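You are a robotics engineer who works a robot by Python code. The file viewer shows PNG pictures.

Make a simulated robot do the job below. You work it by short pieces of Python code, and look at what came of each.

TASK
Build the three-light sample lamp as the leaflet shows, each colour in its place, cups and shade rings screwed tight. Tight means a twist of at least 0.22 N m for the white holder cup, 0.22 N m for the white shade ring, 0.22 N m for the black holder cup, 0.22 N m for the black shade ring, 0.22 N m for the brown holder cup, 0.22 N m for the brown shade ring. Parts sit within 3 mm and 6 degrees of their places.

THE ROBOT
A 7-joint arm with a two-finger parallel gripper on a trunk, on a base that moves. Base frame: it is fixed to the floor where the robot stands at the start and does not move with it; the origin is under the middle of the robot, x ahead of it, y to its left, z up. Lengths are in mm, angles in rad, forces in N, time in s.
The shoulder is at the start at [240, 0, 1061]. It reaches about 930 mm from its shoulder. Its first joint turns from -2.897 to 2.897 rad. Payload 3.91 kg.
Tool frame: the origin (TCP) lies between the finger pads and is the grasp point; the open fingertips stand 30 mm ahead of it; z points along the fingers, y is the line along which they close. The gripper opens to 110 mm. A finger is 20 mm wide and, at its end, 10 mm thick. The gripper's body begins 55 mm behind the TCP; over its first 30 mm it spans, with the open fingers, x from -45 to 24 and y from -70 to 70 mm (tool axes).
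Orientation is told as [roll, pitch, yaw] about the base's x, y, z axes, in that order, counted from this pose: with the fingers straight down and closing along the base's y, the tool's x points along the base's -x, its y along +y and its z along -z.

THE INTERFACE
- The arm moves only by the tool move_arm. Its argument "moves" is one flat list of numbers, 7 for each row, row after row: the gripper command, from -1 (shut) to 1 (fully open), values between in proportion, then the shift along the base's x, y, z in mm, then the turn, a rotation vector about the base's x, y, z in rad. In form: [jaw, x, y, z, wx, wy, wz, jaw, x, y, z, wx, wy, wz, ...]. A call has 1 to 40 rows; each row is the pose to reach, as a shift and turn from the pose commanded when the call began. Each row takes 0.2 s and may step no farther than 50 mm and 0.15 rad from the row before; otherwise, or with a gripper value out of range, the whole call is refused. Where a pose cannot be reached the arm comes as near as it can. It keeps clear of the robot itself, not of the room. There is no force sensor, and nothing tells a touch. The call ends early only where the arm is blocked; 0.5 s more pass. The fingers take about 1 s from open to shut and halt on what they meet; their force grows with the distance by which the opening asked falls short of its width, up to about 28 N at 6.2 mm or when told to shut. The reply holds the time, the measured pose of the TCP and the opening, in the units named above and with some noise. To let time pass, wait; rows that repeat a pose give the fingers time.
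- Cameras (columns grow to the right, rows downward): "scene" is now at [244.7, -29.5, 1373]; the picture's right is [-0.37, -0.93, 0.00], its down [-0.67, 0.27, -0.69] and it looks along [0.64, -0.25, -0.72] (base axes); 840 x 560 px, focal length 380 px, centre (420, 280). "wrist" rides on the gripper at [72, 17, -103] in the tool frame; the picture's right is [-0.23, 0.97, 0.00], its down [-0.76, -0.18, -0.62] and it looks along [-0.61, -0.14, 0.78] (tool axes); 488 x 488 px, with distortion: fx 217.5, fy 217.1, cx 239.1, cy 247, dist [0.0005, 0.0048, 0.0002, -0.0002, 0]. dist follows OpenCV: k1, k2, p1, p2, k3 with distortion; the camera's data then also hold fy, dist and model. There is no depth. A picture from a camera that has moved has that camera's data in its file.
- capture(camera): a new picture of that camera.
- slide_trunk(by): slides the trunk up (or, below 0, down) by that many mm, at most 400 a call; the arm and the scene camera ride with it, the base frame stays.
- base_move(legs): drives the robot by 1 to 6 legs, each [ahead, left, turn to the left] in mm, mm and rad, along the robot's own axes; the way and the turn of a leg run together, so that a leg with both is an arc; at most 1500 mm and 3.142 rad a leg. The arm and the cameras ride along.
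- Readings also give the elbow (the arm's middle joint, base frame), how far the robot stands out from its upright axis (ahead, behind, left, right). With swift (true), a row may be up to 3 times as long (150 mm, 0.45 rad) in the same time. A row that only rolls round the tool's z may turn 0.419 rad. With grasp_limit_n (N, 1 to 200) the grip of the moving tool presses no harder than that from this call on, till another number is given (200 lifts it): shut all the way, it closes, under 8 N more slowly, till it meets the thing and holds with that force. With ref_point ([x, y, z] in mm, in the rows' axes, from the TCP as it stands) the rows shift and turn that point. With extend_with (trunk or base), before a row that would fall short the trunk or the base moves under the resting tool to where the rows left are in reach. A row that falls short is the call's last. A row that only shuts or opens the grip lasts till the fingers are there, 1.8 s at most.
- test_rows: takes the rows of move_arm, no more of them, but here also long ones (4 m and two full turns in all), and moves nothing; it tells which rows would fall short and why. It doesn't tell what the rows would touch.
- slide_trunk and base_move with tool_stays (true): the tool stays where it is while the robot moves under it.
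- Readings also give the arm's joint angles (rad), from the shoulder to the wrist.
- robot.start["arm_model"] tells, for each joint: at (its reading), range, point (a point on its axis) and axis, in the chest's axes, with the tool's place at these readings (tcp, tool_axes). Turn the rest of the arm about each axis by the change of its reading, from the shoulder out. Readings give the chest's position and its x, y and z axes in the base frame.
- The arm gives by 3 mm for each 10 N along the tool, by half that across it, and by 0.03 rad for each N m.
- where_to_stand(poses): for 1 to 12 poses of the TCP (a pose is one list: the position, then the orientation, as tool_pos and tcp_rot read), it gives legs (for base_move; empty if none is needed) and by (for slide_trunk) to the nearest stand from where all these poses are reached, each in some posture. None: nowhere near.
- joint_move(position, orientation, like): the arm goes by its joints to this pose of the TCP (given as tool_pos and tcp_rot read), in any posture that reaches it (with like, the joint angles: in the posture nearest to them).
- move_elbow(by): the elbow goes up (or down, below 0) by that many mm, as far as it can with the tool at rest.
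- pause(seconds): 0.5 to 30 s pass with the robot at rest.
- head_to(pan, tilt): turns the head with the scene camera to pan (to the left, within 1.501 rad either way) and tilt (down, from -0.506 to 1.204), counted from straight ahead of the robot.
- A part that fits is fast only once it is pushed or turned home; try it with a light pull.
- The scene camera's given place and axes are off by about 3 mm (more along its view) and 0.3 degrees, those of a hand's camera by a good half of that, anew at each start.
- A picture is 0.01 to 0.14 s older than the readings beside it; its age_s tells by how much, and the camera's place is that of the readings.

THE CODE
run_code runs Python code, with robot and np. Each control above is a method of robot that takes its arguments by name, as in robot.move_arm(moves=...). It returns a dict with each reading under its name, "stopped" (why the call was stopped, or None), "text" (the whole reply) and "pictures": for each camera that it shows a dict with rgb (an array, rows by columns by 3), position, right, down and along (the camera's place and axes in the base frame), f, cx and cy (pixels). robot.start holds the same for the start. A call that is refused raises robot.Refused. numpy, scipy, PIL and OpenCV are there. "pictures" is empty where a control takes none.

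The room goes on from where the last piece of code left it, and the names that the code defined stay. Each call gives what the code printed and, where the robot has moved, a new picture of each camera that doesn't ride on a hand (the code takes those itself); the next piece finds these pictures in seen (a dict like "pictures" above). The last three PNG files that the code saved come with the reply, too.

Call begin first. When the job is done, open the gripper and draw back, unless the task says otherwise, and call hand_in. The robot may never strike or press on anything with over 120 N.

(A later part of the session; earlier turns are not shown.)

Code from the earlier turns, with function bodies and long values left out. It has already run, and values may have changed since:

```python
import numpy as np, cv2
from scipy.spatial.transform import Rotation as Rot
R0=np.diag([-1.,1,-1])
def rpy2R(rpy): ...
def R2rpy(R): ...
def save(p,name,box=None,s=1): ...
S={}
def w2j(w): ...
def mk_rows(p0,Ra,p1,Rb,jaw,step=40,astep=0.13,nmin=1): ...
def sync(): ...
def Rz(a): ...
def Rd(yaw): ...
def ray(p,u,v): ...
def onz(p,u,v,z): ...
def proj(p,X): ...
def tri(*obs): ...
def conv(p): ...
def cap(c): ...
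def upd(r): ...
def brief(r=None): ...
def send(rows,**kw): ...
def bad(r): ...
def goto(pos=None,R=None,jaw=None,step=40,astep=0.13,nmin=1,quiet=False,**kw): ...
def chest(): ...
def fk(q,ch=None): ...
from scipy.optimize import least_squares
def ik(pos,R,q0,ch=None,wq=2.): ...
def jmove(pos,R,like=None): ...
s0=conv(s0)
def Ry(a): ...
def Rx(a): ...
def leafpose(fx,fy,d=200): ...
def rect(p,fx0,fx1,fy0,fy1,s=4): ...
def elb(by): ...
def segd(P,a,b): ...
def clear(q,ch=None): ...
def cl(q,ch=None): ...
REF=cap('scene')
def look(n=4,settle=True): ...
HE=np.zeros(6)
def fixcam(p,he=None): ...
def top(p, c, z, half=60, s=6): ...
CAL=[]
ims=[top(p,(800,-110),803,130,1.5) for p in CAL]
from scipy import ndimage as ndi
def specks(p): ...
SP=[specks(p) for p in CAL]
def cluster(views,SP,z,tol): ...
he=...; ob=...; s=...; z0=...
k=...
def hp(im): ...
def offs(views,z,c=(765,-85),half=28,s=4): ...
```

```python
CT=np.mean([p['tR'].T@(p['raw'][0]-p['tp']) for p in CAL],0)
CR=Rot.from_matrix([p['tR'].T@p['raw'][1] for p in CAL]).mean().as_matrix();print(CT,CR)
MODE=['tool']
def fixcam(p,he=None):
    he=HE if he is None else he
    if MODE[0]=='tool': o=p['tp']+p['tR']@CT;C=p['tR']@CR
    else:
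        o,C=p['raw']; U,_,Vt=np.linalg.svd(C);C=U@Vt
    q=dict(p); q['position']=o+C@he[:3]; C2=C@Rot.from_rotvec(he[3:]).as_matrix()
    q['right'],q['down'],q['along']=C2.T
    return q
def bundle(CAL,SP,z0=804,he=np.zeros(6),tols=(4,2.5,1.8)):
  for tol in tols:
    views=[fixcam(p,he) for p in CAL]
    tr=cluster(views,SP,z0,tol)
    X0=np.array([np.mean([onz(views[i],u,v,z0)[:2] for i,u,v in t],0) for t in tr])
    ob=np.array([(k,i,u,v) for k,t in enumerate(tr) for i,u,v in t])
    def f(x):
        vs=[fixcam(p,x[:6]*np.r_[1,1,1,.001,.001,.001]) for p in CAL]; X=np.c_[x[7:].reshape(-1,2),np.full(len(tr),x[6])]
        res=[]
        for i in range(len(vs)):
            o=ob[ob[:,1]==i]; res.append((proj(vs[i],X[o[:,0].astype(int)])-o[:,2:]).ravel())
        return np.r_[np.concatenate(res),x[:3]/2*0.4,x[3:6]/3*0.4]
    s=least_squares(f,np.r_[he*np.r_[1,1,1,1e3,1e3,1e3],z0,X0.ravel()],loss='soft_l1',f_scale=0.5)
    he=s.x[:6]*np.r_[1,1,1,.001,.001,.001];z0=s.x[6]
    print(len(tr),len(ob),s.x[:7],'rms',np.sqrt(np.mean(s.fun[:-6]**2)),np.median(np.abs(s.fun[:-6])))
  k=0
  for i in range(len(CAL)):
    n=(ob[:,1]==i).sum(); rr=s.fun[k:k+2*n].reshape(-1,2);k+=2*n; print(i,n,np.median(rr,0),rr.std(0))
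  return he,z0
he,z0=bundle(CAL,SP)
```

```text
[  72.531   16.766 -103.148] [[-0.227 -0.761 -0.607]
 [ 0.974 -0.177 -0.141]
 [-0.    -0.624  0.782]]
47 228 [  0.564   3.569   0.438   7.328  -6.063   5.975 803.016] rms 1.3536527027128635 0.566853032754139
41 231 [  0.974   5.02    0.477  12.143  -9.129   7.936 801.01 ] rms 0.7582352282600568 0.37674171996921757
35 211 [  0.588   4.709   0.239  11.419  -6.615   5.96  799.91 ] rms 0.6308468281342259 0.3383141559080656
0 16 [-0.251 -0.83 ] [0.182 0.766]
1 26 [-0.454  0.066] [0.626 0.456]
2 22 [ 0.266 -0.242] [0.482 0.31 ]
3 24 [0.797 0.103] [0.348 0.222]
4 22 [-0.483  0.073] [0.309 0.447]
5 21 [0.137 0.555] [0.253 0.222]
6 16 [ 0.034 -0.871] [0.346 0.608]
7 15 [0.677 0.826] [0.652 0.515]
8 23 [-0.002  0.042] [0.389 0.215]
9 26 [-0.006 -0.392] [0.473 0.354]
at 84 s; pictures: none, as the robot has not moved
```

```python
CMD=np.array([(830,-110,930),(830,-110,930),(800,-110,930),(780,-110,930),(780,-130,900),(800,-110,900),(830,-110,900),(830,-130,900),(800,-130,900),(800,-130,980)],float)
def fb(views0,SP,z0=803,tols=(4,2,1.2,1.2)):
    N=len(views0);D=np.zeros((N,6));he=np.zeros(6)
    def mk(D,he):
        vs=[]
        for p,d in zip(views0,D):
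            q=fixcam(p,he);q['position']=q['position']+d[:3];Q=Rot.from_rotvec(d[3:]*1e-3).as_matrix()
            for k in('right','down','along'):q[k]=Q@q[k]
            vs.append(q)
        return vs
    for tol in tols:
        views=mk(D,he);tr=cluster(views,SP,z0,tol)
        X0=np.array([np.mean([onz(views[i],u,v,z0)[:2] for i,u,v in t],0) for t in tr])
        ob=np.array([(k,i,u,v) for k,t in enumerate(tr) for i,u,v in t])
        def f(x):
            D=x[7:7+6*N].reshape(N,6)
            vs=mk(D,x[:6]*np.r_[1,1,1,.001,.001,.001]); X=np.c_[x[7+6*N:].reshape(-1,2),np.full(len(tr),x[6])]
            res=[]
            for i in range(N):
                o=ob[ob[:,1]==i]; res.append((proj(vs[i],X[o[:,0].astype(int)])-o[:,2:]).ravel())
            return np.r_[np.concatenate(res),x[:3]/2*0.2,x[3:6]/3*0.2,(D/np.r_[1,1,1,2,2,2]*.2).ravel()]
        s=least_squares(f,np.r_[he*np.r_[1,1,1,1e3,1e3,1e3],z0,D.ravel(),X0.ravel()],loss='soft_l1',f_scale=0.3)
        he=s.x[:6]*np.r_[1,1,1,.001,.001,.001];z0=s.x[6];D=s.x[7:7+6*N].reshape(N,6)
        print(len(tr),len(ob),s.x[:7],np.median(np.abs(s.fun[:2*len(ob)])))
    return he,z0,D
he,z0,D=fb(CAL,SP)
for p,d,c in zip(CAL,D,CMD): print(d.round(1),'cam-tool',(p['raw'][0]-p['tp']-p['tR']@CT).round(1),'cmd-tool',(c-p['tp']).round(1))
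```

```text
51 250 [ -0.26    0.514   0.403  -2.387   0.018   0.301 800.231] 0.1319978885294404
43 257 [  0.013   0.817   0.622  -0.229  -0.626  -0.356 798.391] 0.10237017744458399
40 246 [  0.118   0.784   0.596  -0.225  -0.956  -0.671 798.259] 0.09694542635531889
39 242 [  0.158   0.759   0.577  -0.432  -1.09   -0.831 798.324] 0.09451786481137958
[-0.9  0.1  0.2 -0.2  1.4  0.8] cam-tool [-0.5  0.3 -1.6] cmd-tool [-1.   0.4 -0.3]
[ 0.1 -0.1 -0.4  0.7 -1.1 -1.5] cam-tool [0.8 0.8 0.3] cmd-tool [ 0.1  1.1 -2.4]
[-0.2 -0.2 -0.2  0.4 -0.6  0.6] cam-tool [ 0.8 -1.  -0.7] cmd-tool [ 0.   0.5 -2.4]
[-0.6 -0.3  0.   0.2  0.4  0.2] cam-tool [ 0.2 -0.1 -0.2] cmd-tool [-0.9  0.6 -2.1]
[ 0.4  0.5  0.3  0.2 -0.5 -0.2] cam-tool [ 1.6 -1.4  0.6] cmd-tool [0.9 1.2 0.2]
[ 0.5  0.5 -0.   1.4 -0.7 -1.6] cam-tool [1.9 2.5 0.2] cmd-tool [1.1 1.3 0.6]
[-0.4 -0.4 -0.2  2.9  1.3  1. ] cam-tool [-0.  -0.1 -1.1] cmd-tool [-0.5 -0.1  0. ]
[ 1.  -0.3  0.1 -1.   0.2  1.6] cam-tool [ 1.1 -0.2  1.1] cmd-tool [1.1 0.2 0.7]
[-0.2 -0.4 -0.2  0.   0.7 -0.7] cam-tool [ 0.9 -0.2  1. ] cmd-tool [-0.6 -0.4  0.8]
[ 0.2  0.6  0.6  1.5 -0.3 -0.3] cam-tool [0.  1.6 0.4] cmd-tool [-1.   0.6  0.5]
at 84 s; pictures: none, as the robot has not moved
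```

```python
HE=he.copy(); ZT=798.5
def edge_v(p,u0,u1,v0,v1):
    g=p['rgb'][v0:v1,u0:u1].astype(float).mean((1,2));d=np.abs(np.diff(g));k=d.argmax();w=d[k-2:k+3];return v0+k+.5+(w*np.arange(-2,3)).sum()/w.sum()
v1=edge_v(s0,150,230,70,100);v2=edge_v(REF,150,230,120,150)
o1,d1=ray(s0,190,v1);o2,d2=ray(REF,190,v2)
t=np.linalg.solve(np.array([d1[[0,2]],-d2[[0,2]]]).T,(o2-o1)[[0,2]]);print(v1,v2,o1+t[0]*d1)
print(onz(REF,700,249,ZT),onz(REF,200,249,ZT))
def look(n=4,settle=True):
    if settle: upd(robot.pause(seconds=0.5))
    ps=[cap('wrist') for i in range(n)]
    p=dict(ps[-1]); p['rgb']=np.mean([x['rgb'].astype(np.float32) for x in ps],0).round().astype(np.uint8)
    p['tp_read']=S['pos'].copy();p['cp']=S['cp'].copy()
    tp=S['pos'].copy(); dd=S['cp']-tp
    if np.abs(dd[:2]).max()<2.5: tp[:2]+=0.45*dd[:2]
    p['tp']=tp;p['tR']=S['R'].copy();p['w']=S['w']
    p['raw']=(p['position'].copy(),np.stack([p['right'],p['down'],p['along']],1))
    return fixcam(p)
elb(150)
V=[]
for P,yaw in [((920,-156,900),0),((920,-100,900),0),((920,-28,900),0),((920,100,900),0)]:
    r=goto(P,Rd(yaw)); print(cl(S['q']))
    V.append(look())
    if len(V)==3: elb(100)
save(np.vstack([np.hstack([V[0]['rgb'][:300],V[1]['rgb'][:300]]),np.hstack([V[2]['rgb'][:300],V[3]['rgb'][:300]])]),'a.png',s=1.8)
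```

```text
85.96247389755558 134.90613511029412 [1030.617  525.065 1097.303]
[1024.612 -762.47   798.5  ] [1024.098  490.659  798.5  ]
t 85.8 pos [ 800.8 -130.5  979.6] rpy [-0.001  0.001 -1.498] w 110.0 stop None q [ 1.07  1.89 -1.77  1.9   1.82 -1.29  2.26] elb [ 526. -346. 1277.]
t 88.6 pos [ 919.8 -156.2  899.1] rpy [ 0.005 -0.004  0.007] w 110.0 stop None q [ 0.83  1.63 -1.82  1.38  1.68 -1.34  0.52] elb [ 597. -302. 1180.]
{'upper': 353, 'fore': 229, 'wrist': 214, 'cam': 196, 'body': 212}
t 90.0 pos [ 918.8 -100.   898.6] rpy [-0.001 -0.003  0.   ] w 110.0 stop None q [ 0.75  1.66 -1.82  1.42  1.7  -1.33  0.64] elb [ 616. -284. 1185.]
{'upper': 335, 'fore': 181, 'wrist': 166, 'cam': 142, 'body': 174}
t 92.1 pos [918.9 -27.1 898.7] rpy [ 0.003 -0.003  0.003] w 110.0 stop None q [ 0.63  1.65 -1.82  1.42  1.68 -1.34  0.76] elb [ 639. -245. 1183.]
{'upper': 305, 'fore': 129, 'wrist': 113, 'cam': 82, 'body': 141}
t 93.9 pos [919.  -27.3 898.7] rpy [ 0.003 -0.003  0.003] w 110.0 stop None q [ 0.45  1.98 -2.31  1.42  2.2  -0.99  0.61] elb [ 647. -188. 1287.]
t 95.2 pos [920.4  99.4 899.9] rpy [ 0.001  0.    -0.001] w 110.0 stop None q [ 0.29  1.83 -2.09  1.31  1.98 -1.16  0.86] elb [ 675. -132. 1234.]
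{'upper': 227, 'fore': 74, 'wrist': 80, 'cam': 47, 'body': 136}
at 96 s; pictures: scene, a.png
```

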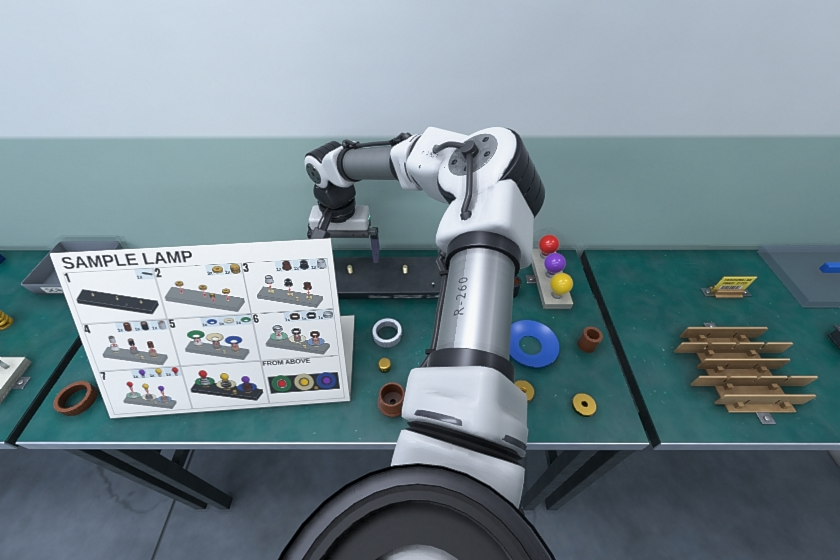

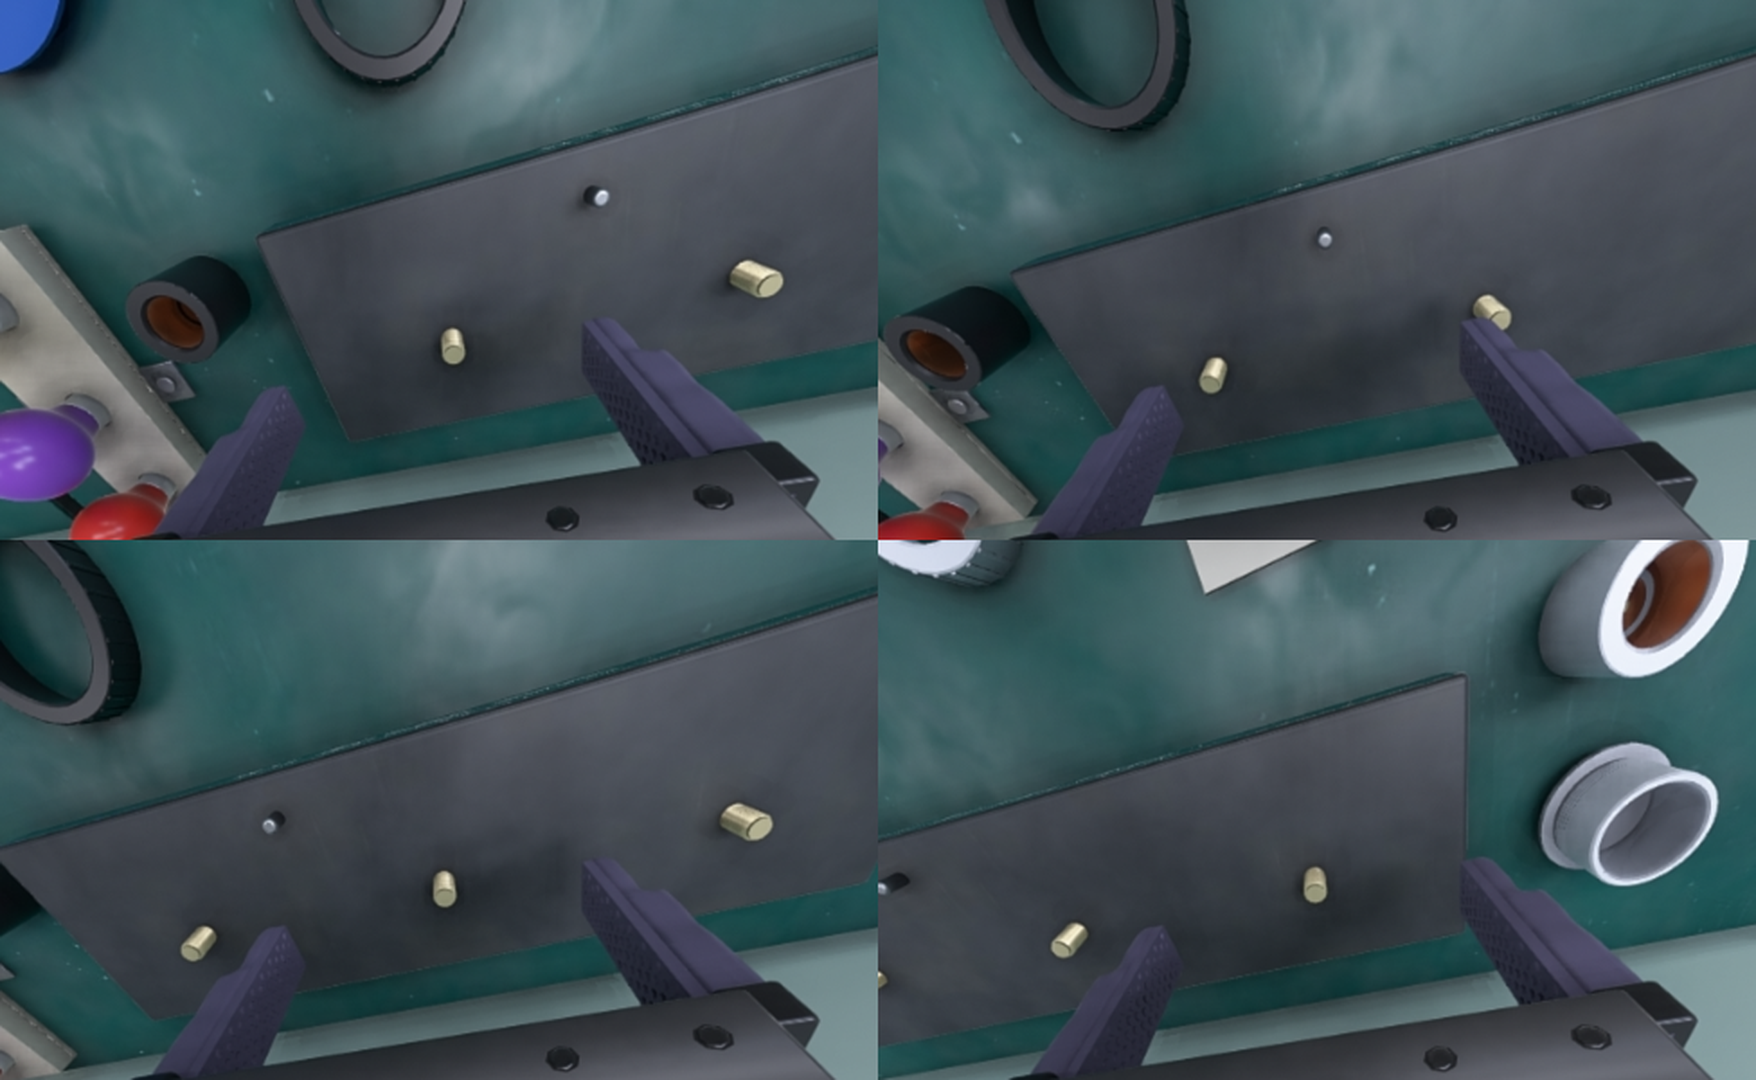

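```python
def o_(p,u,v,s): return (p,(u+.5)/s-.5,(v+.5)/s-.5)
sR=tri(o_(V[0],453,353,1.8),o_(V[1],333,383,1.8),o_(V[2],193,409,1.8));print(sR)
sM=tri(o_(V[0],770,283,1.8),o_(V[2],445,357,1.8),o_(V[3],185,407,1.8));print(sM)
sL=tri(o_(V[2],758,288,1.8),o_(V[3],437,353,1.8));print(sL)
pin=tri(o_(V[0],601,198,1.8),o_(V[1],447,240,1.8),o_(V[2],269,286,1.8));print(pin)
print('base corner',tri(o_(V[0],258,238,1.8),o_(V[1],134,273,1.8)))
def grid(im,half,s,d=5):
    im=im.copy();n=im.shape[0]
    for k in range(-int(half//d),int(half//d)+1):
        x=int(round((half+k*d)*s-.5));L=n if k==0 else 8
        if k==0:
            im[x,:,0]=255;im[:,x,0]=255
        elif 0<=x<n: im[x,n//2-5:n//2+5]=(255,0,0);im[n//2-5:n//2+5,x]=(255,0,0)
    return im
def tv(p,c,z=None,half=15,s=12): return grid(top(p,c,c[2] if z is None else z,half,s),half,s)
save(np.vstack([np.hstack([tv(V[i],sR[0]) for i in(0,1,2)]+[tv(V[0],pin[0])]),np.hstack([tv(V[i],sM[0]) for i in(0,2,3)]+[tv(V[1],pin[0])]),np.hstack([tv(V[i],sL[0]) for i in(2,3)]+[tv(CAL[6],pin[0]),tv(V[2],pin[0])])]),'a.png')
```

```text
(array([ 924.635, -147.243,  842.091]), [0.1, 0.3, 0.3])
(array([922.932, -21.952, 844.369]), [0.2, 0.9, 0.7])
(array([922.372, 102.016, 844.918]), [0.2, 0.2])
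(array([879.797, -84.984, 839.133]), [0.1, 0.4, 0.4])
base corner (array([ 865.235, -215.307,  825.469]), [0.1, 0.1])
at 96 s; pictures: a.png
```

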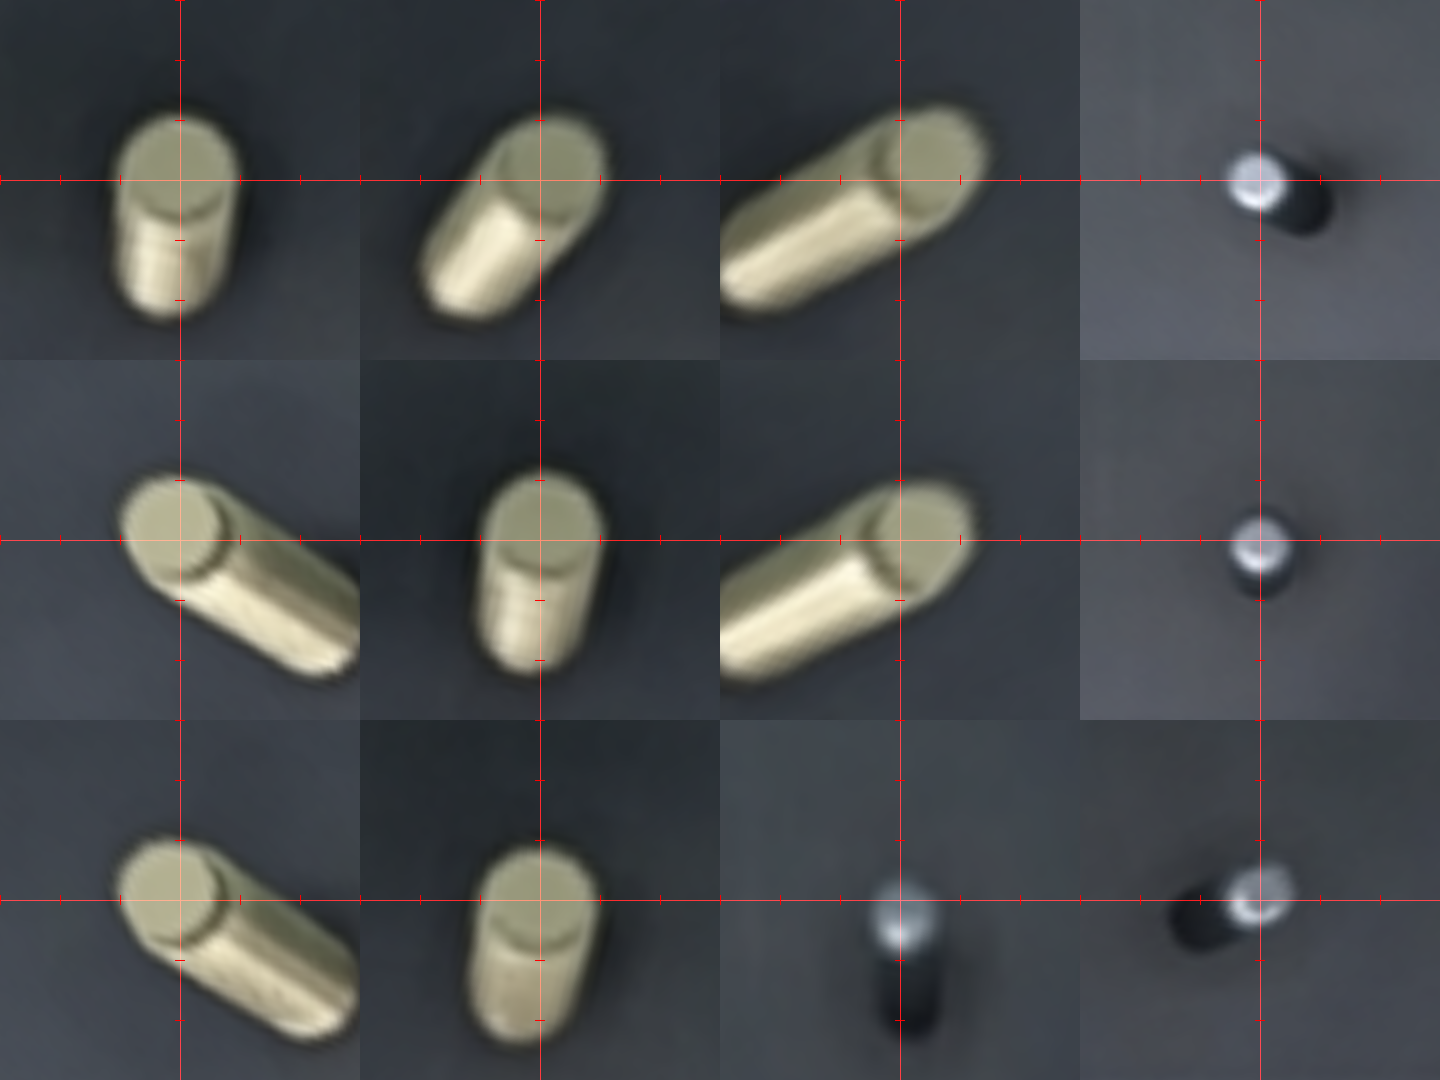

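```python
ANG=np.linspace(0,2*np.pi,72,endpoint=False);DIRS=np.c_[np.cos(ANG),np.sin(ANG)]
def circ(c,r,n=72):
    a=np.linspace(0,2*np.pi,n,endpoint=False);return np.array(c,float)+np.c_[r*np.cos(a),r*np.sin(a),0*a]
def blob(p,X,score,thr,half=30,k=4):
    u,v=proj(p,X)[0];u0,v0=max(0,int(u-half)),max(0,int(v-half))
    im=p['rgb'][v0:int(v+half),u0:int(u+half)].astype(np.float32)
    sc=cv2.resize(score(im),None,fx=k,fy=k,interpolation=cv2.INTER_CUBIC)
    if callable(thr): thr=thr(sc)
    m=ndi.binary_fill_holes(sc>thr);lab,n=ndi.label(m)
    cu,cv=int((u-u0+.5)*k),int((v-v0+.5)*k)
    idx=ndi.distance_transform_edt(lab==0,return_distances=False,return_indices=True)
    L=lab[idx[0][cv,cu],idx[1][cv,cu]]
    vv,uu=np.nonzero(lab==L);return np.c_[(uu+.5)/k-.5+u0,(vv+.5)/k-.5+v0]
def supp(P): return (P@DIRS.T).max(0)
def stud_fit(items,z0=None,z1=None):
    # items: (view, stud index, blob)
    H=[supp(b) for p,i,b in items]
    def f(x):
        res=[]
        for (p,i,b),h in zip(items,H):
            c=x[3+2*i:5+2*i];zb,zt,r=x[:3]
            P=np.vstack([circ([*c,zb],r),circ([*c,zt-1],r),circ([*c,zt],r-1)])
            res.append(supp(proj(p,P))-h)
        return np.concatenate(res)
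    s=least_squares(f,np.r_[825,845,5,STUD.ravel()]);return s
STUD=np.array([[922.4,102],[923.5,-22.5],[924.6,-147.2]])
ysc=lambda im:im[...,0]+im[...,1]-1.6*im[...,2]
it=[]
for vi,si in[(0,2),(1,2),(2,2),(0,1),(2,1),(3,1),(2,0),(3,0)]:
    it.append((V[vi],si,blob(V[vi],[*STUD[si],836],lambda im:im[...,0],lambda sc:np.median(sc)+40)))
s=stud_fit(it);print(s.x,s.fun.reshape(-1,72).std(1))
```

```text
[ 828.482  846.58     4.505  921.925  102.256  922.723  -22.246  923.624 -146.67 ] [0.245 0.289 0.485 0.883 0.32  0.382 0.764 0.246]
at 96 s; pictures: none, as the robot has not moved
```

```python
STUD=s.x[3:].reshape(3,2).copy()
goto([920,-60,930],Rd(0))
goto([780,-200,930],Rd(0))
V2=[]
for P,yaw in [((650,-245,880),0),((650,-345,880),0),((630,-295,880),1.5)]:
    r=goto(P,Rd(yaw)); V2.append(look())
save(np.vstack([np.hstack([V2[0]['rgb'][:300],V2[1]['rgb'][:300]]),np.hstack([V2[2]['rgb'][:300],V2[2]['rgb'][:300]*0])]),'a.png',s=1.8)
```

```text
t 97.2 pos [920.  -60.6 929.9] rpy [ 0.002 -0.002  0.003] w 110.0 stop None q [ 0.62  1.9  -2.06  1.43  2.   -1.17  0.64] elb [ 628. -238. 1266.]
t 98.8 pos [ 780.  -199.3  930.6] rpy [ 0.002 -0.004  0.003] w 110.0 stop None q [ 1.19  1.9  -1.89  1.92  1.79 -1.17  0.63] elb [ 487. -368. 1267.]
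t 100.1 pos [ 650.3 -242.3  879.3] rpy [ 0.002 -0.002  0.003] w 110.0 stop None q [ 1.53  1.86 -1.97  2.24  1.56 -1.08  0.65] elb [ 376. -411. 1255.]
t 101.7 pos [ 650.7 -344.2  879.2] rpy [ 0.003 -0.003  0.   ] w 110.0 stop None q [ 1.65  1.84 -1.97  2.05  1.65 -1.1   0.32] elb [ 334. -414. 1245.]
t 104.9 pos [ 630.2 -295.1  882.4] rpy [-0.004  0.     1.503] w 110.0 stop None q [ 1.67  1.85 -1.95  2.2   1.58 -1.1  -1.02] elb [ 328. -415. 1243.]
at 105 s; pictures: scene, a.png
```

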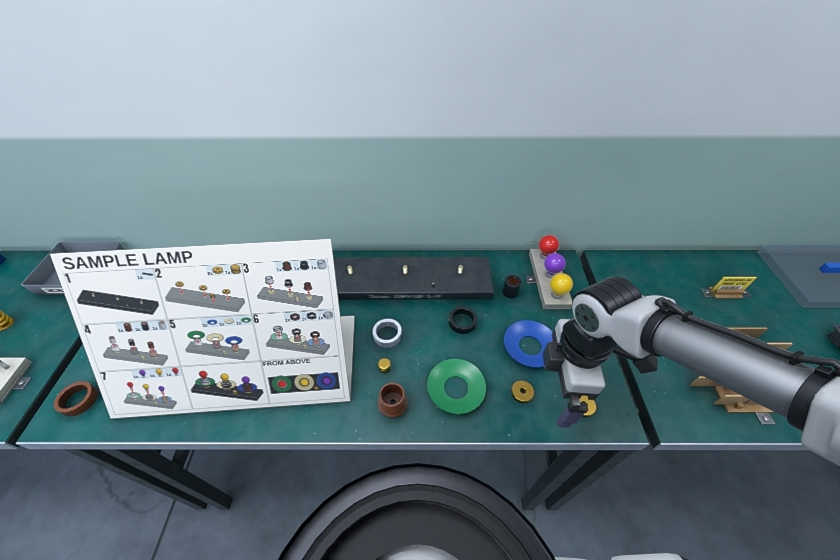

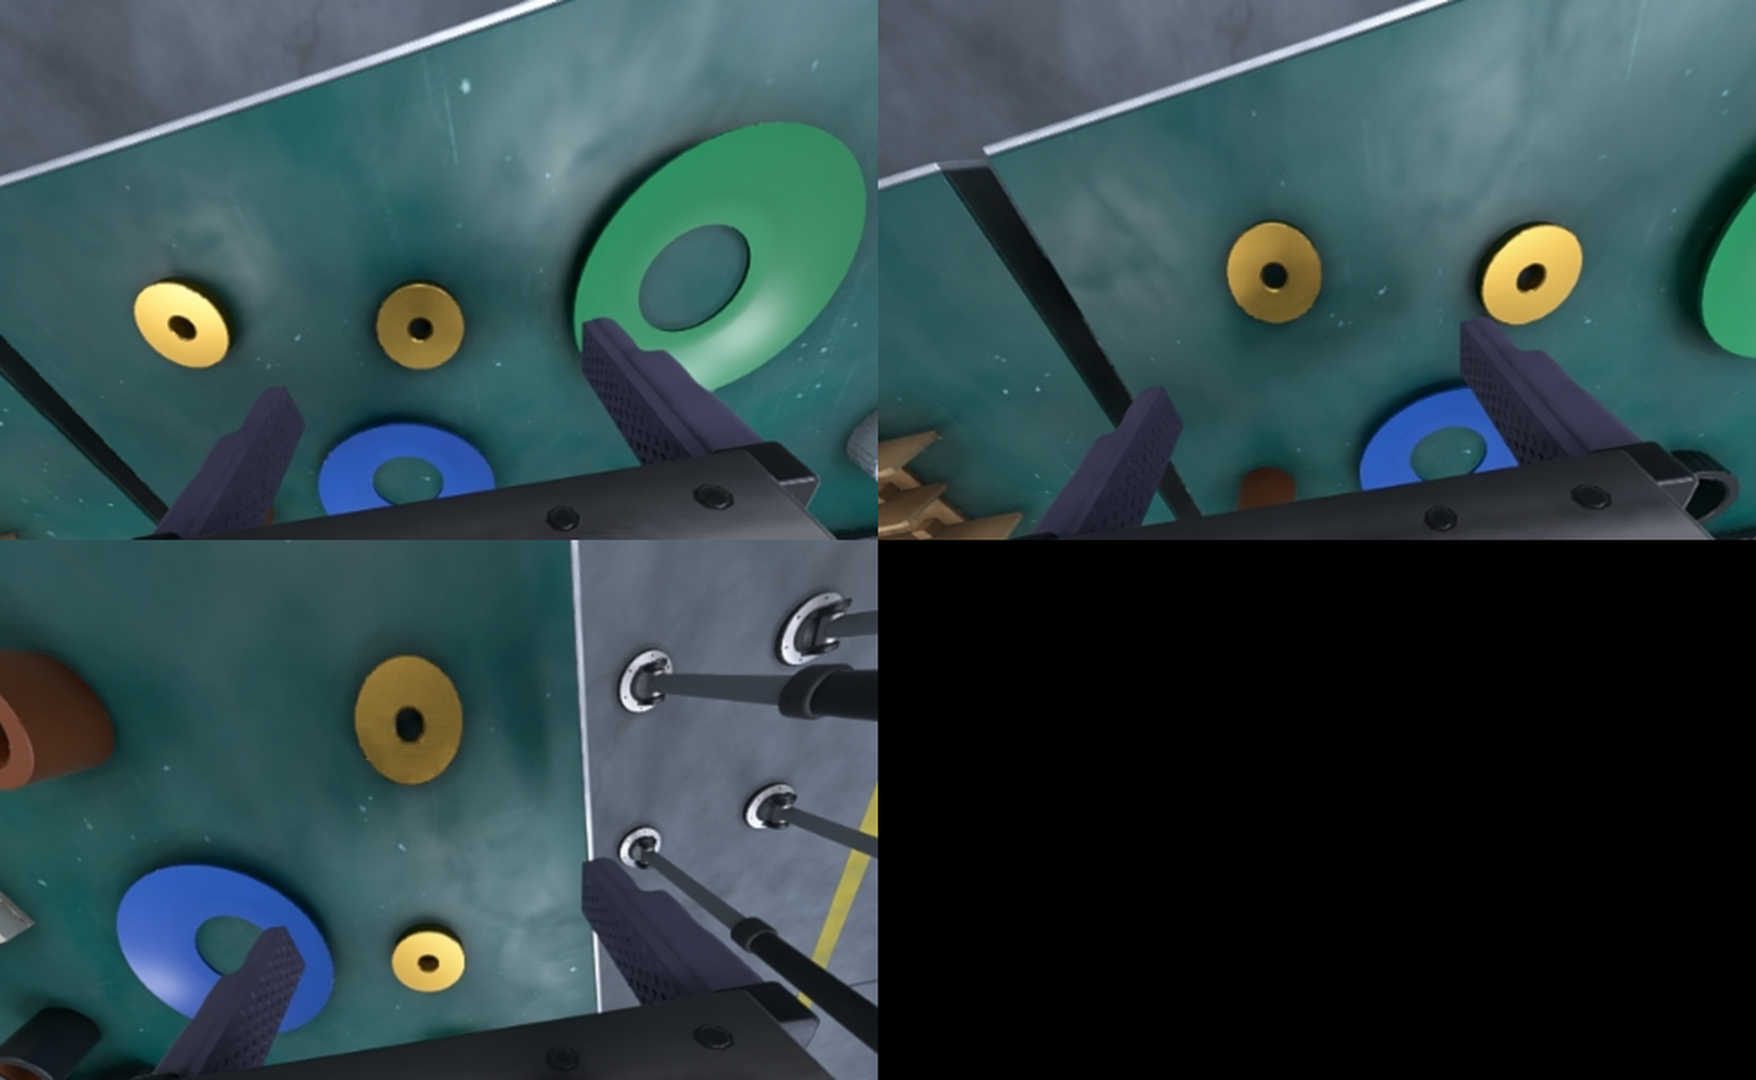

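```python
def samp(p,X,ch=None):
    sh=X.shape[:-1];uv=proj(p,X.reshape(-1,3))
    if '_f' not in p: p['_f']=p['rgb'].astype(np.float32)
    out=np.stack([ndi.map_coordinates(p['_f'][...,k],[uv[:,1],uv[:,0]],order=1,mode='constant',cval=np.nan) for k in range(3)],-1)
    return out.reshape(*sh,3),uv.reshape(*sh,2)
def gmask(w):
    # picture area hidden by the gripper body (fingers left to the robust fit)
    m=np.zeros((488,488),np.uint8);cv2.fillPoly(m,[np.array([[0,312],[70,298],[416,246],[450,250],[487,300],[487,487],[0,487]])],1);return m>0
GM=gmask(110)
def fingers(p):
    # hulls of both fingers in the picture
    m=np.zeros((488,488),np.uint8);w=p['w']/2
    for s in(-1,1):
        for z0,z1,t0,t1 in[(30,0,11,15),(0,-55,22,27)]:
            P=np.array([[x,s*(w+y),z] for x in(-11.5,11.5) for z,t in((z0+1,t0),(z1,t1)) for y in(-1.0,t)])
            uv=proj(p,p['tp']+P@p['tR'].T);cv2.fillConvexPoly(m,cv2.convexHull(uv.round().astype(np.int32)),1)
    return ndi.binary_dilation(m>0,iterations=1)|GM
def edges(p,c,r,win=3,n=90,score=None,arc=None,thr=6):
    if '_m' not in p: p['_m']=fingers(p)
    a=np.linspace(0,2*np.pi,n,endpoint=False);rr=r+np.arange(-win,win+.01,.1)
    if arc is not None:
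        az=np.arctan2(*(p['position'][:2]-c[:2])[::-1]);d=np.abs((a-az+np.pi)%(2*np.pi)-np.pi)
        a=a[(d>=arc[0])&(d<=arc[1])]   # angle from the camera's side
    X=np.array(c,float)+np.stack([np.cos(a)[:,None]*rr,np.sin(a)[:,None]*rr,0*a[:,None]*rr],-1)
    I,uv=samp(p,X)
    ok=~np.isnan(I).any((1,2));I=np.nan_to_num(I)
    ui=np.clip(uv.round().astype(int),0,487);ok&=~p['_m'][ui[...,1],ui[...,0]].any(1)
    if score is None: g=np.linalg.norm(ndi.gaussian_filter1d(I,4,axis=1,order=1,mode='nearest'),axis=2)*10
    else: g=-ndi.gaussian_filter1d(score(I),4,axis=1,order=1,mode='nearest')*10   # score is high inside
    k=g.argmax(1);i=np.arange(len(a));ok&=(g[i,k]>thr)&(k>2)&(k<len(rr)-3)
    return uv[i,k][ok]
def onz_n(p,uv,z):
    K=np.array([[p['f'],0,p['cx']],[0,p['fy'],p['cy']],[0,0,1]])
    xy=cv2.undistortPoints(uv.reshape(-1,1,2).astype(float),K,np.array(p['dist'],float)).reshape(-1,2)
    d=p['along']+xy[:,:1]*p['right']+xy[:,1:]*p['down'];return p['position']+d*((z-p['position'][2])/d[:,2:])
def cfit(views,c,r,fz=False,fr=False,wins=(5,2.5,1.5),show=True,**kw):
    c=np.array(c,float)
    for win in wins:
        E=[edges(p,c,r,win,**kw) for p in views]
        def f(x):
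            z=c[2] if fz else x[2];R_=r if fr else x[3]
            return np.concatenate([np.linalg.norm(onz_n(p,e,z)[:,:2]-x[:2],axis=1)-R_ for p,e in zip(views,E) if len(e)]+[1e-3*(x[2:]-[c[2],r])])
        s=least_squares(f,np.r_[c,r],loss='cauchy',f_scale=0.4 if win<3 else 1.0)
        c=np.r_[s.x[:2],c[2] if fz else s.x[2]];r=r if fr else s.x[3]
    if show: print('c',c.round(2),'r',round(r,2),'n',[len(e) for e in E],'mad',np.median(np.abs(s.fun)).round(2))
    return c,r
def draw(p,circs,c=None,half=40,s=5):
    # picture crop round c with circles [(centre,r)] drawn as dots
    u,v=proj(p,circs[0][0] if c is None else c)[0];u0,v0=int(u-half),int(v-half)
    M=np.array([[s,0,-u0*s+(s-1)/2],[0,s,-v0*s+(s-1)/2]],float)
    im=cv2.warpAffine(p['rgb'],M,(2*half*s,2*half*s),flags=cv2.INTER_CUBIC)
    for cc,r in circs:
        for x,y in proj(p,circ(cc,r,36)): cv2.circle(im,(int(round(x*s+M[0,2])),int(round(y*s+M[1,2]))),1,(255,0,0),-1)
    return im
brass=lambda I:I[...,0]-I[...,2]
out=[]
WA=[]
for u,v in[(420,326),(181,325)]:
    c=onz(V2[0],u/1.8,v/1.8,808)
    c,r=cfit(V2,c,20,score=brass); c2,r2=cfit(V2,c,5.5,score=lambda I:-brass(I),wins=(2.5,1.5)); WA.append(c)
    out.append(np.hstack([draw(p,[(c,r),(c2,r2),([*c[:2],ZT],r)]) for p in V2]))
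save(np.vstack(out),'a.png')
```

```text
c [ 646.59 -246.52  809.07] r 20.1 n [90, 76, 90] mad 0.33
c [ 646.65 -246.45  809.3 ] r 5.17 n [90, 90, 90] mad 0.4
c [ 621.64 -352.82  808.12] r 20.15 n [90, 90, 90] mad 0.11
c [ 621.56 -352.93  808.14] r 5.33 n [90, 90, 90] mad 0.1
at 105 s; pictures: a.png
```

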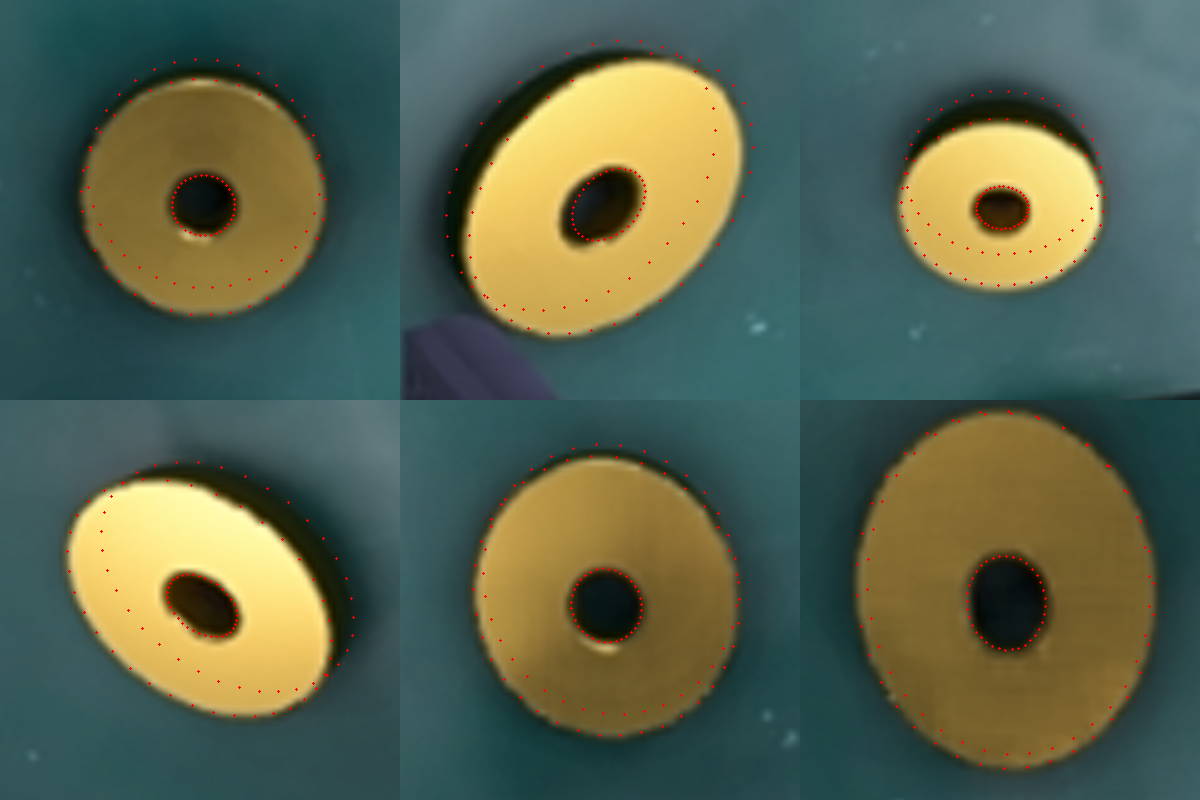

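```python
import time
ZT=799.5
goto([646.6,-246.5,880],Rd(0),jaw=w2j(58))
goto([646.6,-246.5,845],step=15)
p=look();c,r=cfit([p],[646.6,-246.5,808.3],20.1,fz=True,score=brass)
print('in tool',p['tR'].T@(c-p['tp']))
im=p['rgb'].copy();im[p['_m']&~ndi.binary_erosion(p['_m'])]=(255,0,0);save(im[:320],'a.png',s=2.5)
```

```text
t 108.1 pos [ 647.2 -245.8  881.7] rpy [-0.001 -0.002 -0.002] w 57.9 stop None q [ 1.56  1.84 -1.95  2.25  1.55 -1.11  0.64] elb [ 367. -410. 1244.]
t 109.2 pos [ 646.8 -248.1  844. ] rpy [0. 0. 0.] w 57.9 stop None q [ 1.53  1.77 -2.02  2.22  1.46 -1.09  0.66] elb [ 377. -413. 1219.]
c [ 646.6 -246.5  808.3] r 20.1 n [0] mad 0.0
in tool [ 0.216  0.986 35.8  ]
at 110 s; pictures: scene, a.png
```

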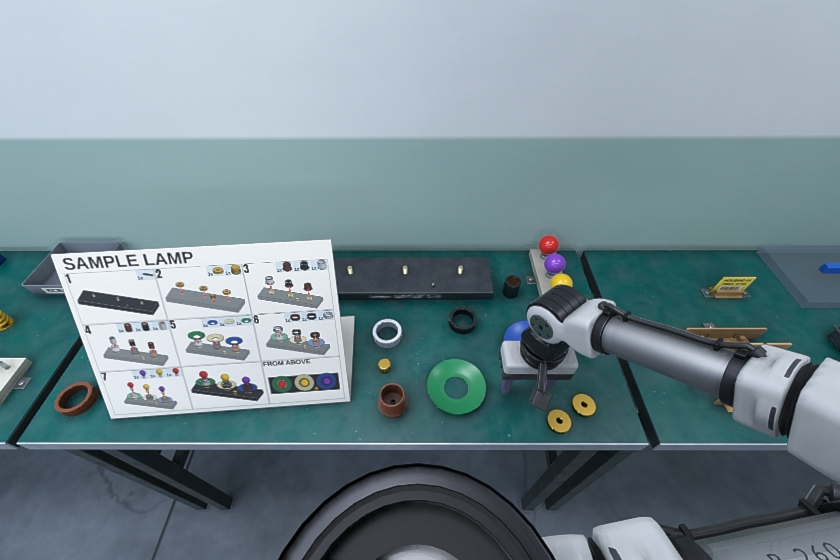

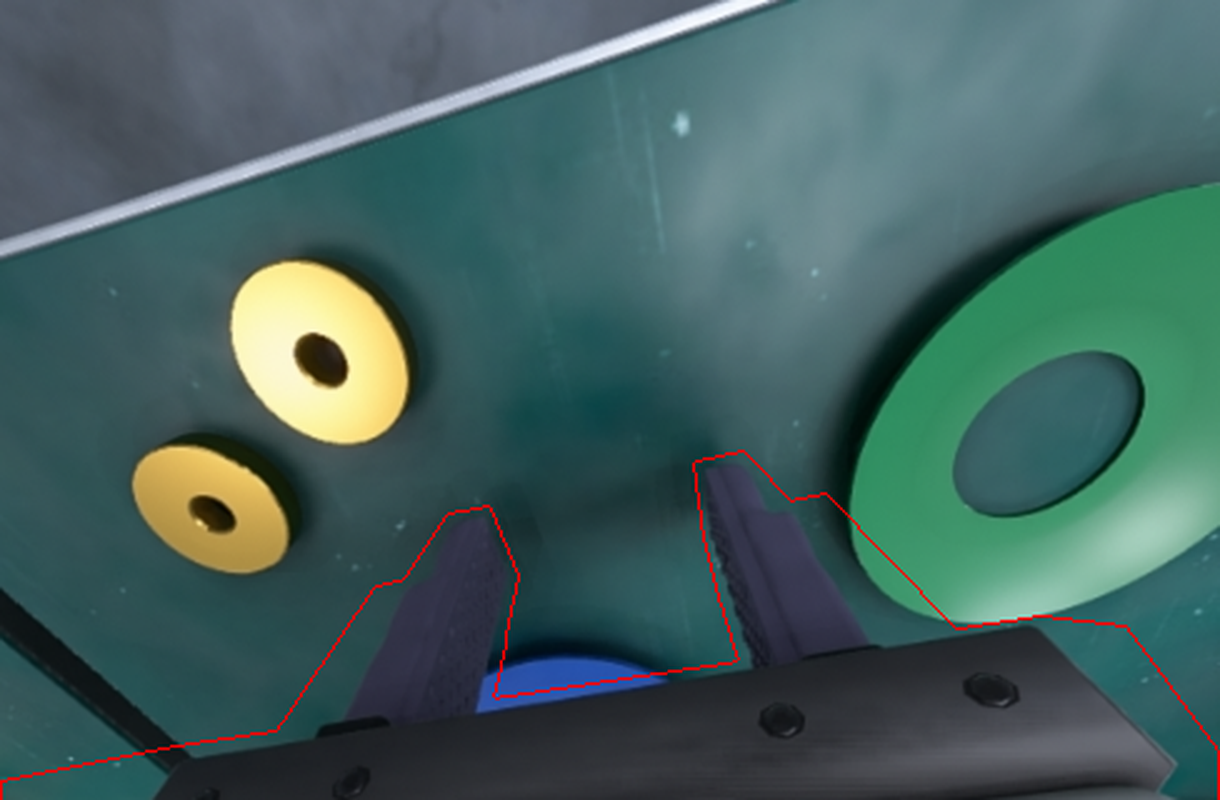

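```python
print(S['r']['text'])
c=onz(p,321/2.5,359/2.5,808.3);cfit([p],c,20.1,fz=True,score=brass)
c2=onz(p,212/2.5,513/2.5,808.3);cfit([p],c2,20.1,fz=True,score=brass)
goto([646.6,-246.5,880],step=15)
goto([c[0],c[1],880],step=25)
p=look();c,r=cfit([p],c,20.1,fz=True,score=brass)
save(p['rgb'][:320],'a.png',s=2)
```

```text
clock: 109.7
tool_pos: [506.5, -472.8, 844.1]
tcp_rot: [0.0, -0.002, -0.384]
width: 57.9
joint angles: [1.532, 1.773, -2.023, 2.217, 1.461, -1.089, 0.665]
elbow: [195.2, -524.0, 1219.0]
trunk travel left (down, up): [-678.0, 5.0]
robot x, y, heading: [59.4, -88.6, -0.382]
stands out: [609.0, 340.0, 340.0, 427.0]
chest position: [191.1, -143.3, 1161.6]
chest axes: [[0.9269, -0.3752, 0.0], [0.3752, 0.9269, 0.0], [0.0, 0.0, 1.0]]
head pan, tilt: [0.0, 0.852]
c [ 592.24 -302.39  808.3 ] r 20.08 n [90] mad 0.11
c [ 621.74 -353.95  808.3 ] r 20.04 n [90] mad 0.1
t 110.7 pos [ 646.2 -246.   880.1] rpy [-0.    -0.002  0.001] w 57.9 stop None q [ 1.56  1.83 -1.95  2.25  1.55 -1.12  0.64] elb [ 369. -413. 1244.]
t 111.9 pos [ 592.2 -301.6  881.2] rpy [ 0.002 -0.001  0.004] w 57.9 stop None q [ 1.77  1.87 -1.97  2.28  1.55 -1.08  0.45] elb [ 291. -407. 1259.]
c [ 592.99 -301.98  808.3 ] r 20.35 n [90] mad 0.1
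at 112 s; pictures: scene, a.png
```

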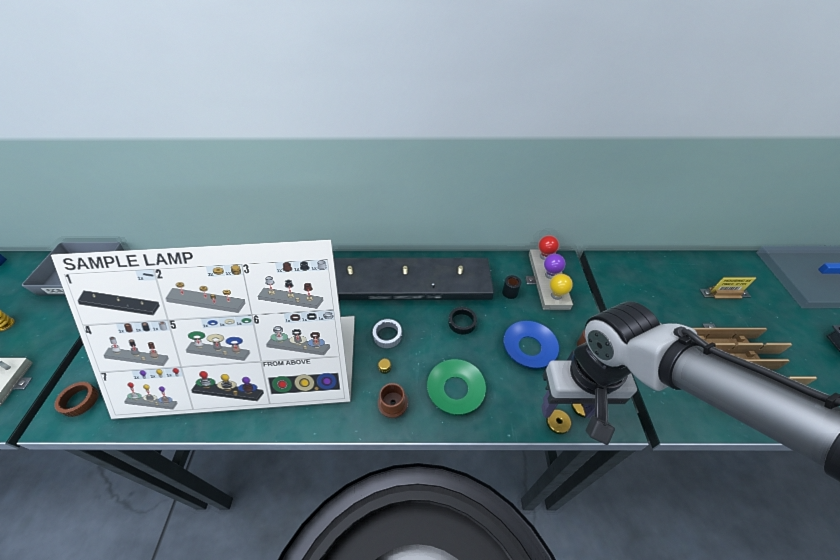

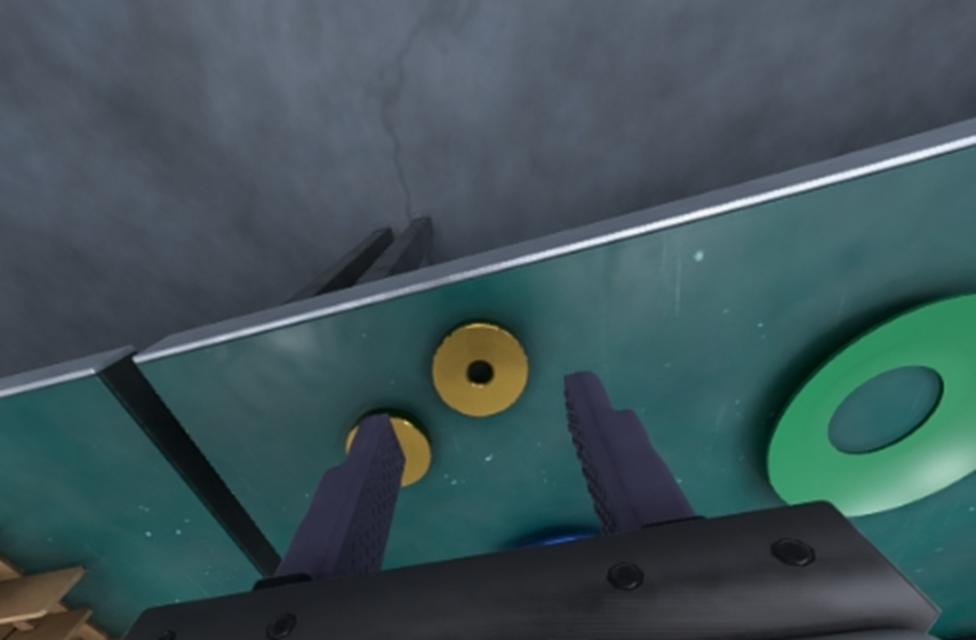

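```python
def grip(w,F=None,n=1):
    kw={} if F is None else dict(grasp_limit_n=F)
    S['jaw']=-1. if w is None else w2j(w)
    r=send([[S['jaw'],0,0,0,0,0,0]]*n,**kw); brief(); return r
goto([592.6,-302.2,860],Rd(-0.6))
goto([592.6,-302.2,843],step=10)
p=look();c,r=cfit([p],[592.6,-302.2,808.3],20.1,fz=True,score=brass)
d=p['tR'].T@(c-p['tp']);print('in tool',d)
save(p['rgb'][100:320,100:380],'a.png',s=3)
if abs(d[0])<3 and abs(d[1])<3 and p is not None:
    goto([c[0],c[1],832],step=6)
    grip(None,15,2)
    p=look();save(p['rgb'][100:320,100:380],'b.png',s=3)
```

```text
t 113.9 pos [ 593.5 -301.7  859. ] rpy [-0.002  0.    -0.597] w 57.9 stop None q [ 1.75  1.84 -2.01  2.26  1.5  -1.07  1.07] elb [ 299. -411. 1243.]
t 114.7 pos [ 592.2 -301.8  842.3] rpy [-0.002  0.    -0.597] w 57.9 stop None q [ 1.74  1.8  -2.05  2.25  1.46 -1.06  1.08] elb [ 299. -414. 1227.]
c [ 592.5 -301.7  808.3] r 20.19 n [90] mad 0.1
in tool [ 0.054  0.437 34.3  ]
t 115.9 pos [ 592.6 -301.6  831.6] rpy [-0.002  0.    -0.602] w 57.9 stop None q [ 1.73  1.78 -2.07  2.24  1.43 -1.05  1.09] elb [ 303. -416. 1222.]
t 117.5 pos [ 592.6 -301.7  831.6] rpy [-0.002  0.    -0.602] w 38.7 stop None q [ 1.73  1.78 -2.07  2.24  1.43 -1.05  1.09] elb [ 303. -416. 1222.]
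at 118 s; pictures: scene, a.png, b.png
```

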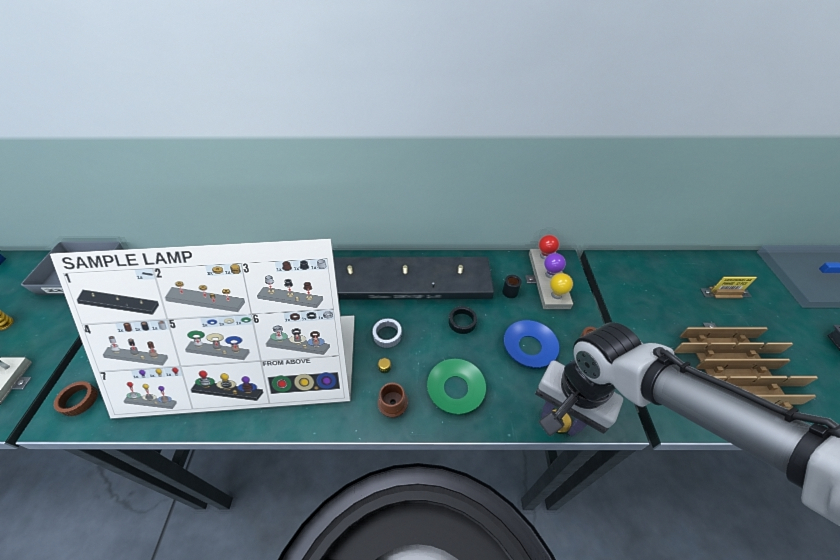

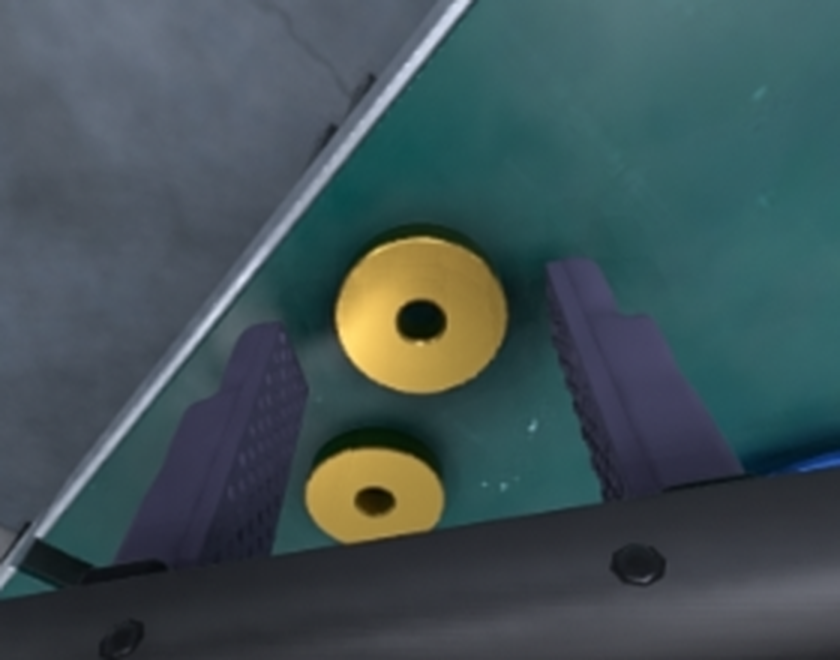

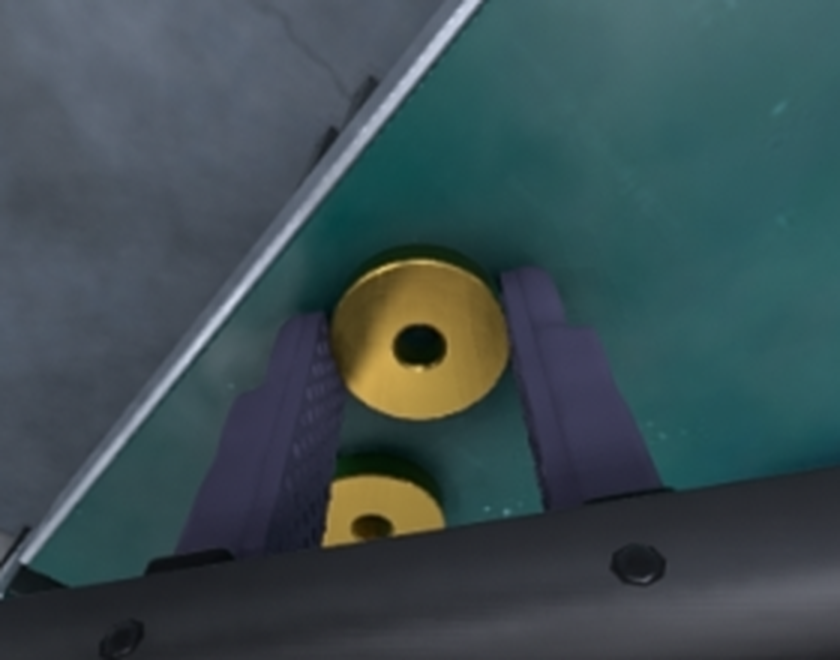

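```python
def held(p,zt,r,xy=(0,0),**kw):
    q=dict(p);Rt=p['tR']@R0.T   # level frame riding with the tool
    q['position']=Rt.T@(p['position']-p['tp'])
    for k in('right','down','along'):q[k]=Rt.T@p[k]
    q['tp']=np.zeros(3);q['tR']=R0
    kw.setdefault('fz',True)
    c,r=cfit([q],[xy[0],xy[1],-zt],r,**kw); return c,r,q   # c: ahead, left, up at yaw 0
h,_,_=held(p,23.3,20.1,score=brass)
goto([592.6,-302.2,900],step=25)
goto([800,-200,910],Rd(0))
goto([STUD[2][0]+10,STUD[2][1],910],Rd(0))
p=look();h,_,_=held(p,23.3,20.1,score=brass);held(p,23.3,5.3,xy=h[:2],score=lambda I:-brass(I),wins=(2,1.5))
def studpos(p,c0,zb=828.3,zt=846.5,r=4.55,half=22):
    b=blob(p,[*c0,(zb+zt)/2],lambda im:im[...,0],lambda sc:np.median(sc)+40,half=half);hh=supp(b)
    f=lambda c:supp(proj(p,np.vstack([circ([*c,zb],r),circ([*c,zt-1],r),circ([*c,zt],r-1)])))-hh
    s=least_squares(f,np.array(c0,float),loss='soft_l1',f_scale=.3);print('stud',s.x,'rms',s.fun.std().round(2));return s.x
save(p['rgb'][:320],'a.png',s=2.5)
```

```text
c [  0.01  -0.06 -23.3 ] r 20.24 n [51] mad 0.08
t 119.1 pos [ 594.3 -303.4  897.4] rpy [-0.002  0.002 -0.602] w 38.7 stop None q [ 1.8   1.9  -1.91  2.29  1.61 -1.11  1.03] elb [ 286. -406. 1265.]
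t 121.0 pos [ 799.7 -199.1  910.4] rpy [ 0.001  0.    -0.001] w 38.7 stop None q [ 1.16  1.77 -1.86  1.84  1.7  -1.24  0.63] elb [ 504. -372. 1223.]
t 122.3 pos [ 935.1 -147.5  909.8] rpy [ 0.001  0.    -0.001] w 38.7 stop None q [ 0.77  1.66 -1.84  1.31  1.73 -1.34  0.51] elb [ 610. -288. 1196.]
c [ -0.03   0.06 -23.3 ] r 20.25 n [50] mad 0.09
c [ -0.13   0.18 -23.3 ] r 5.23 n [90] mad 0.1
at 123 s; pictures: scene, a.png
```

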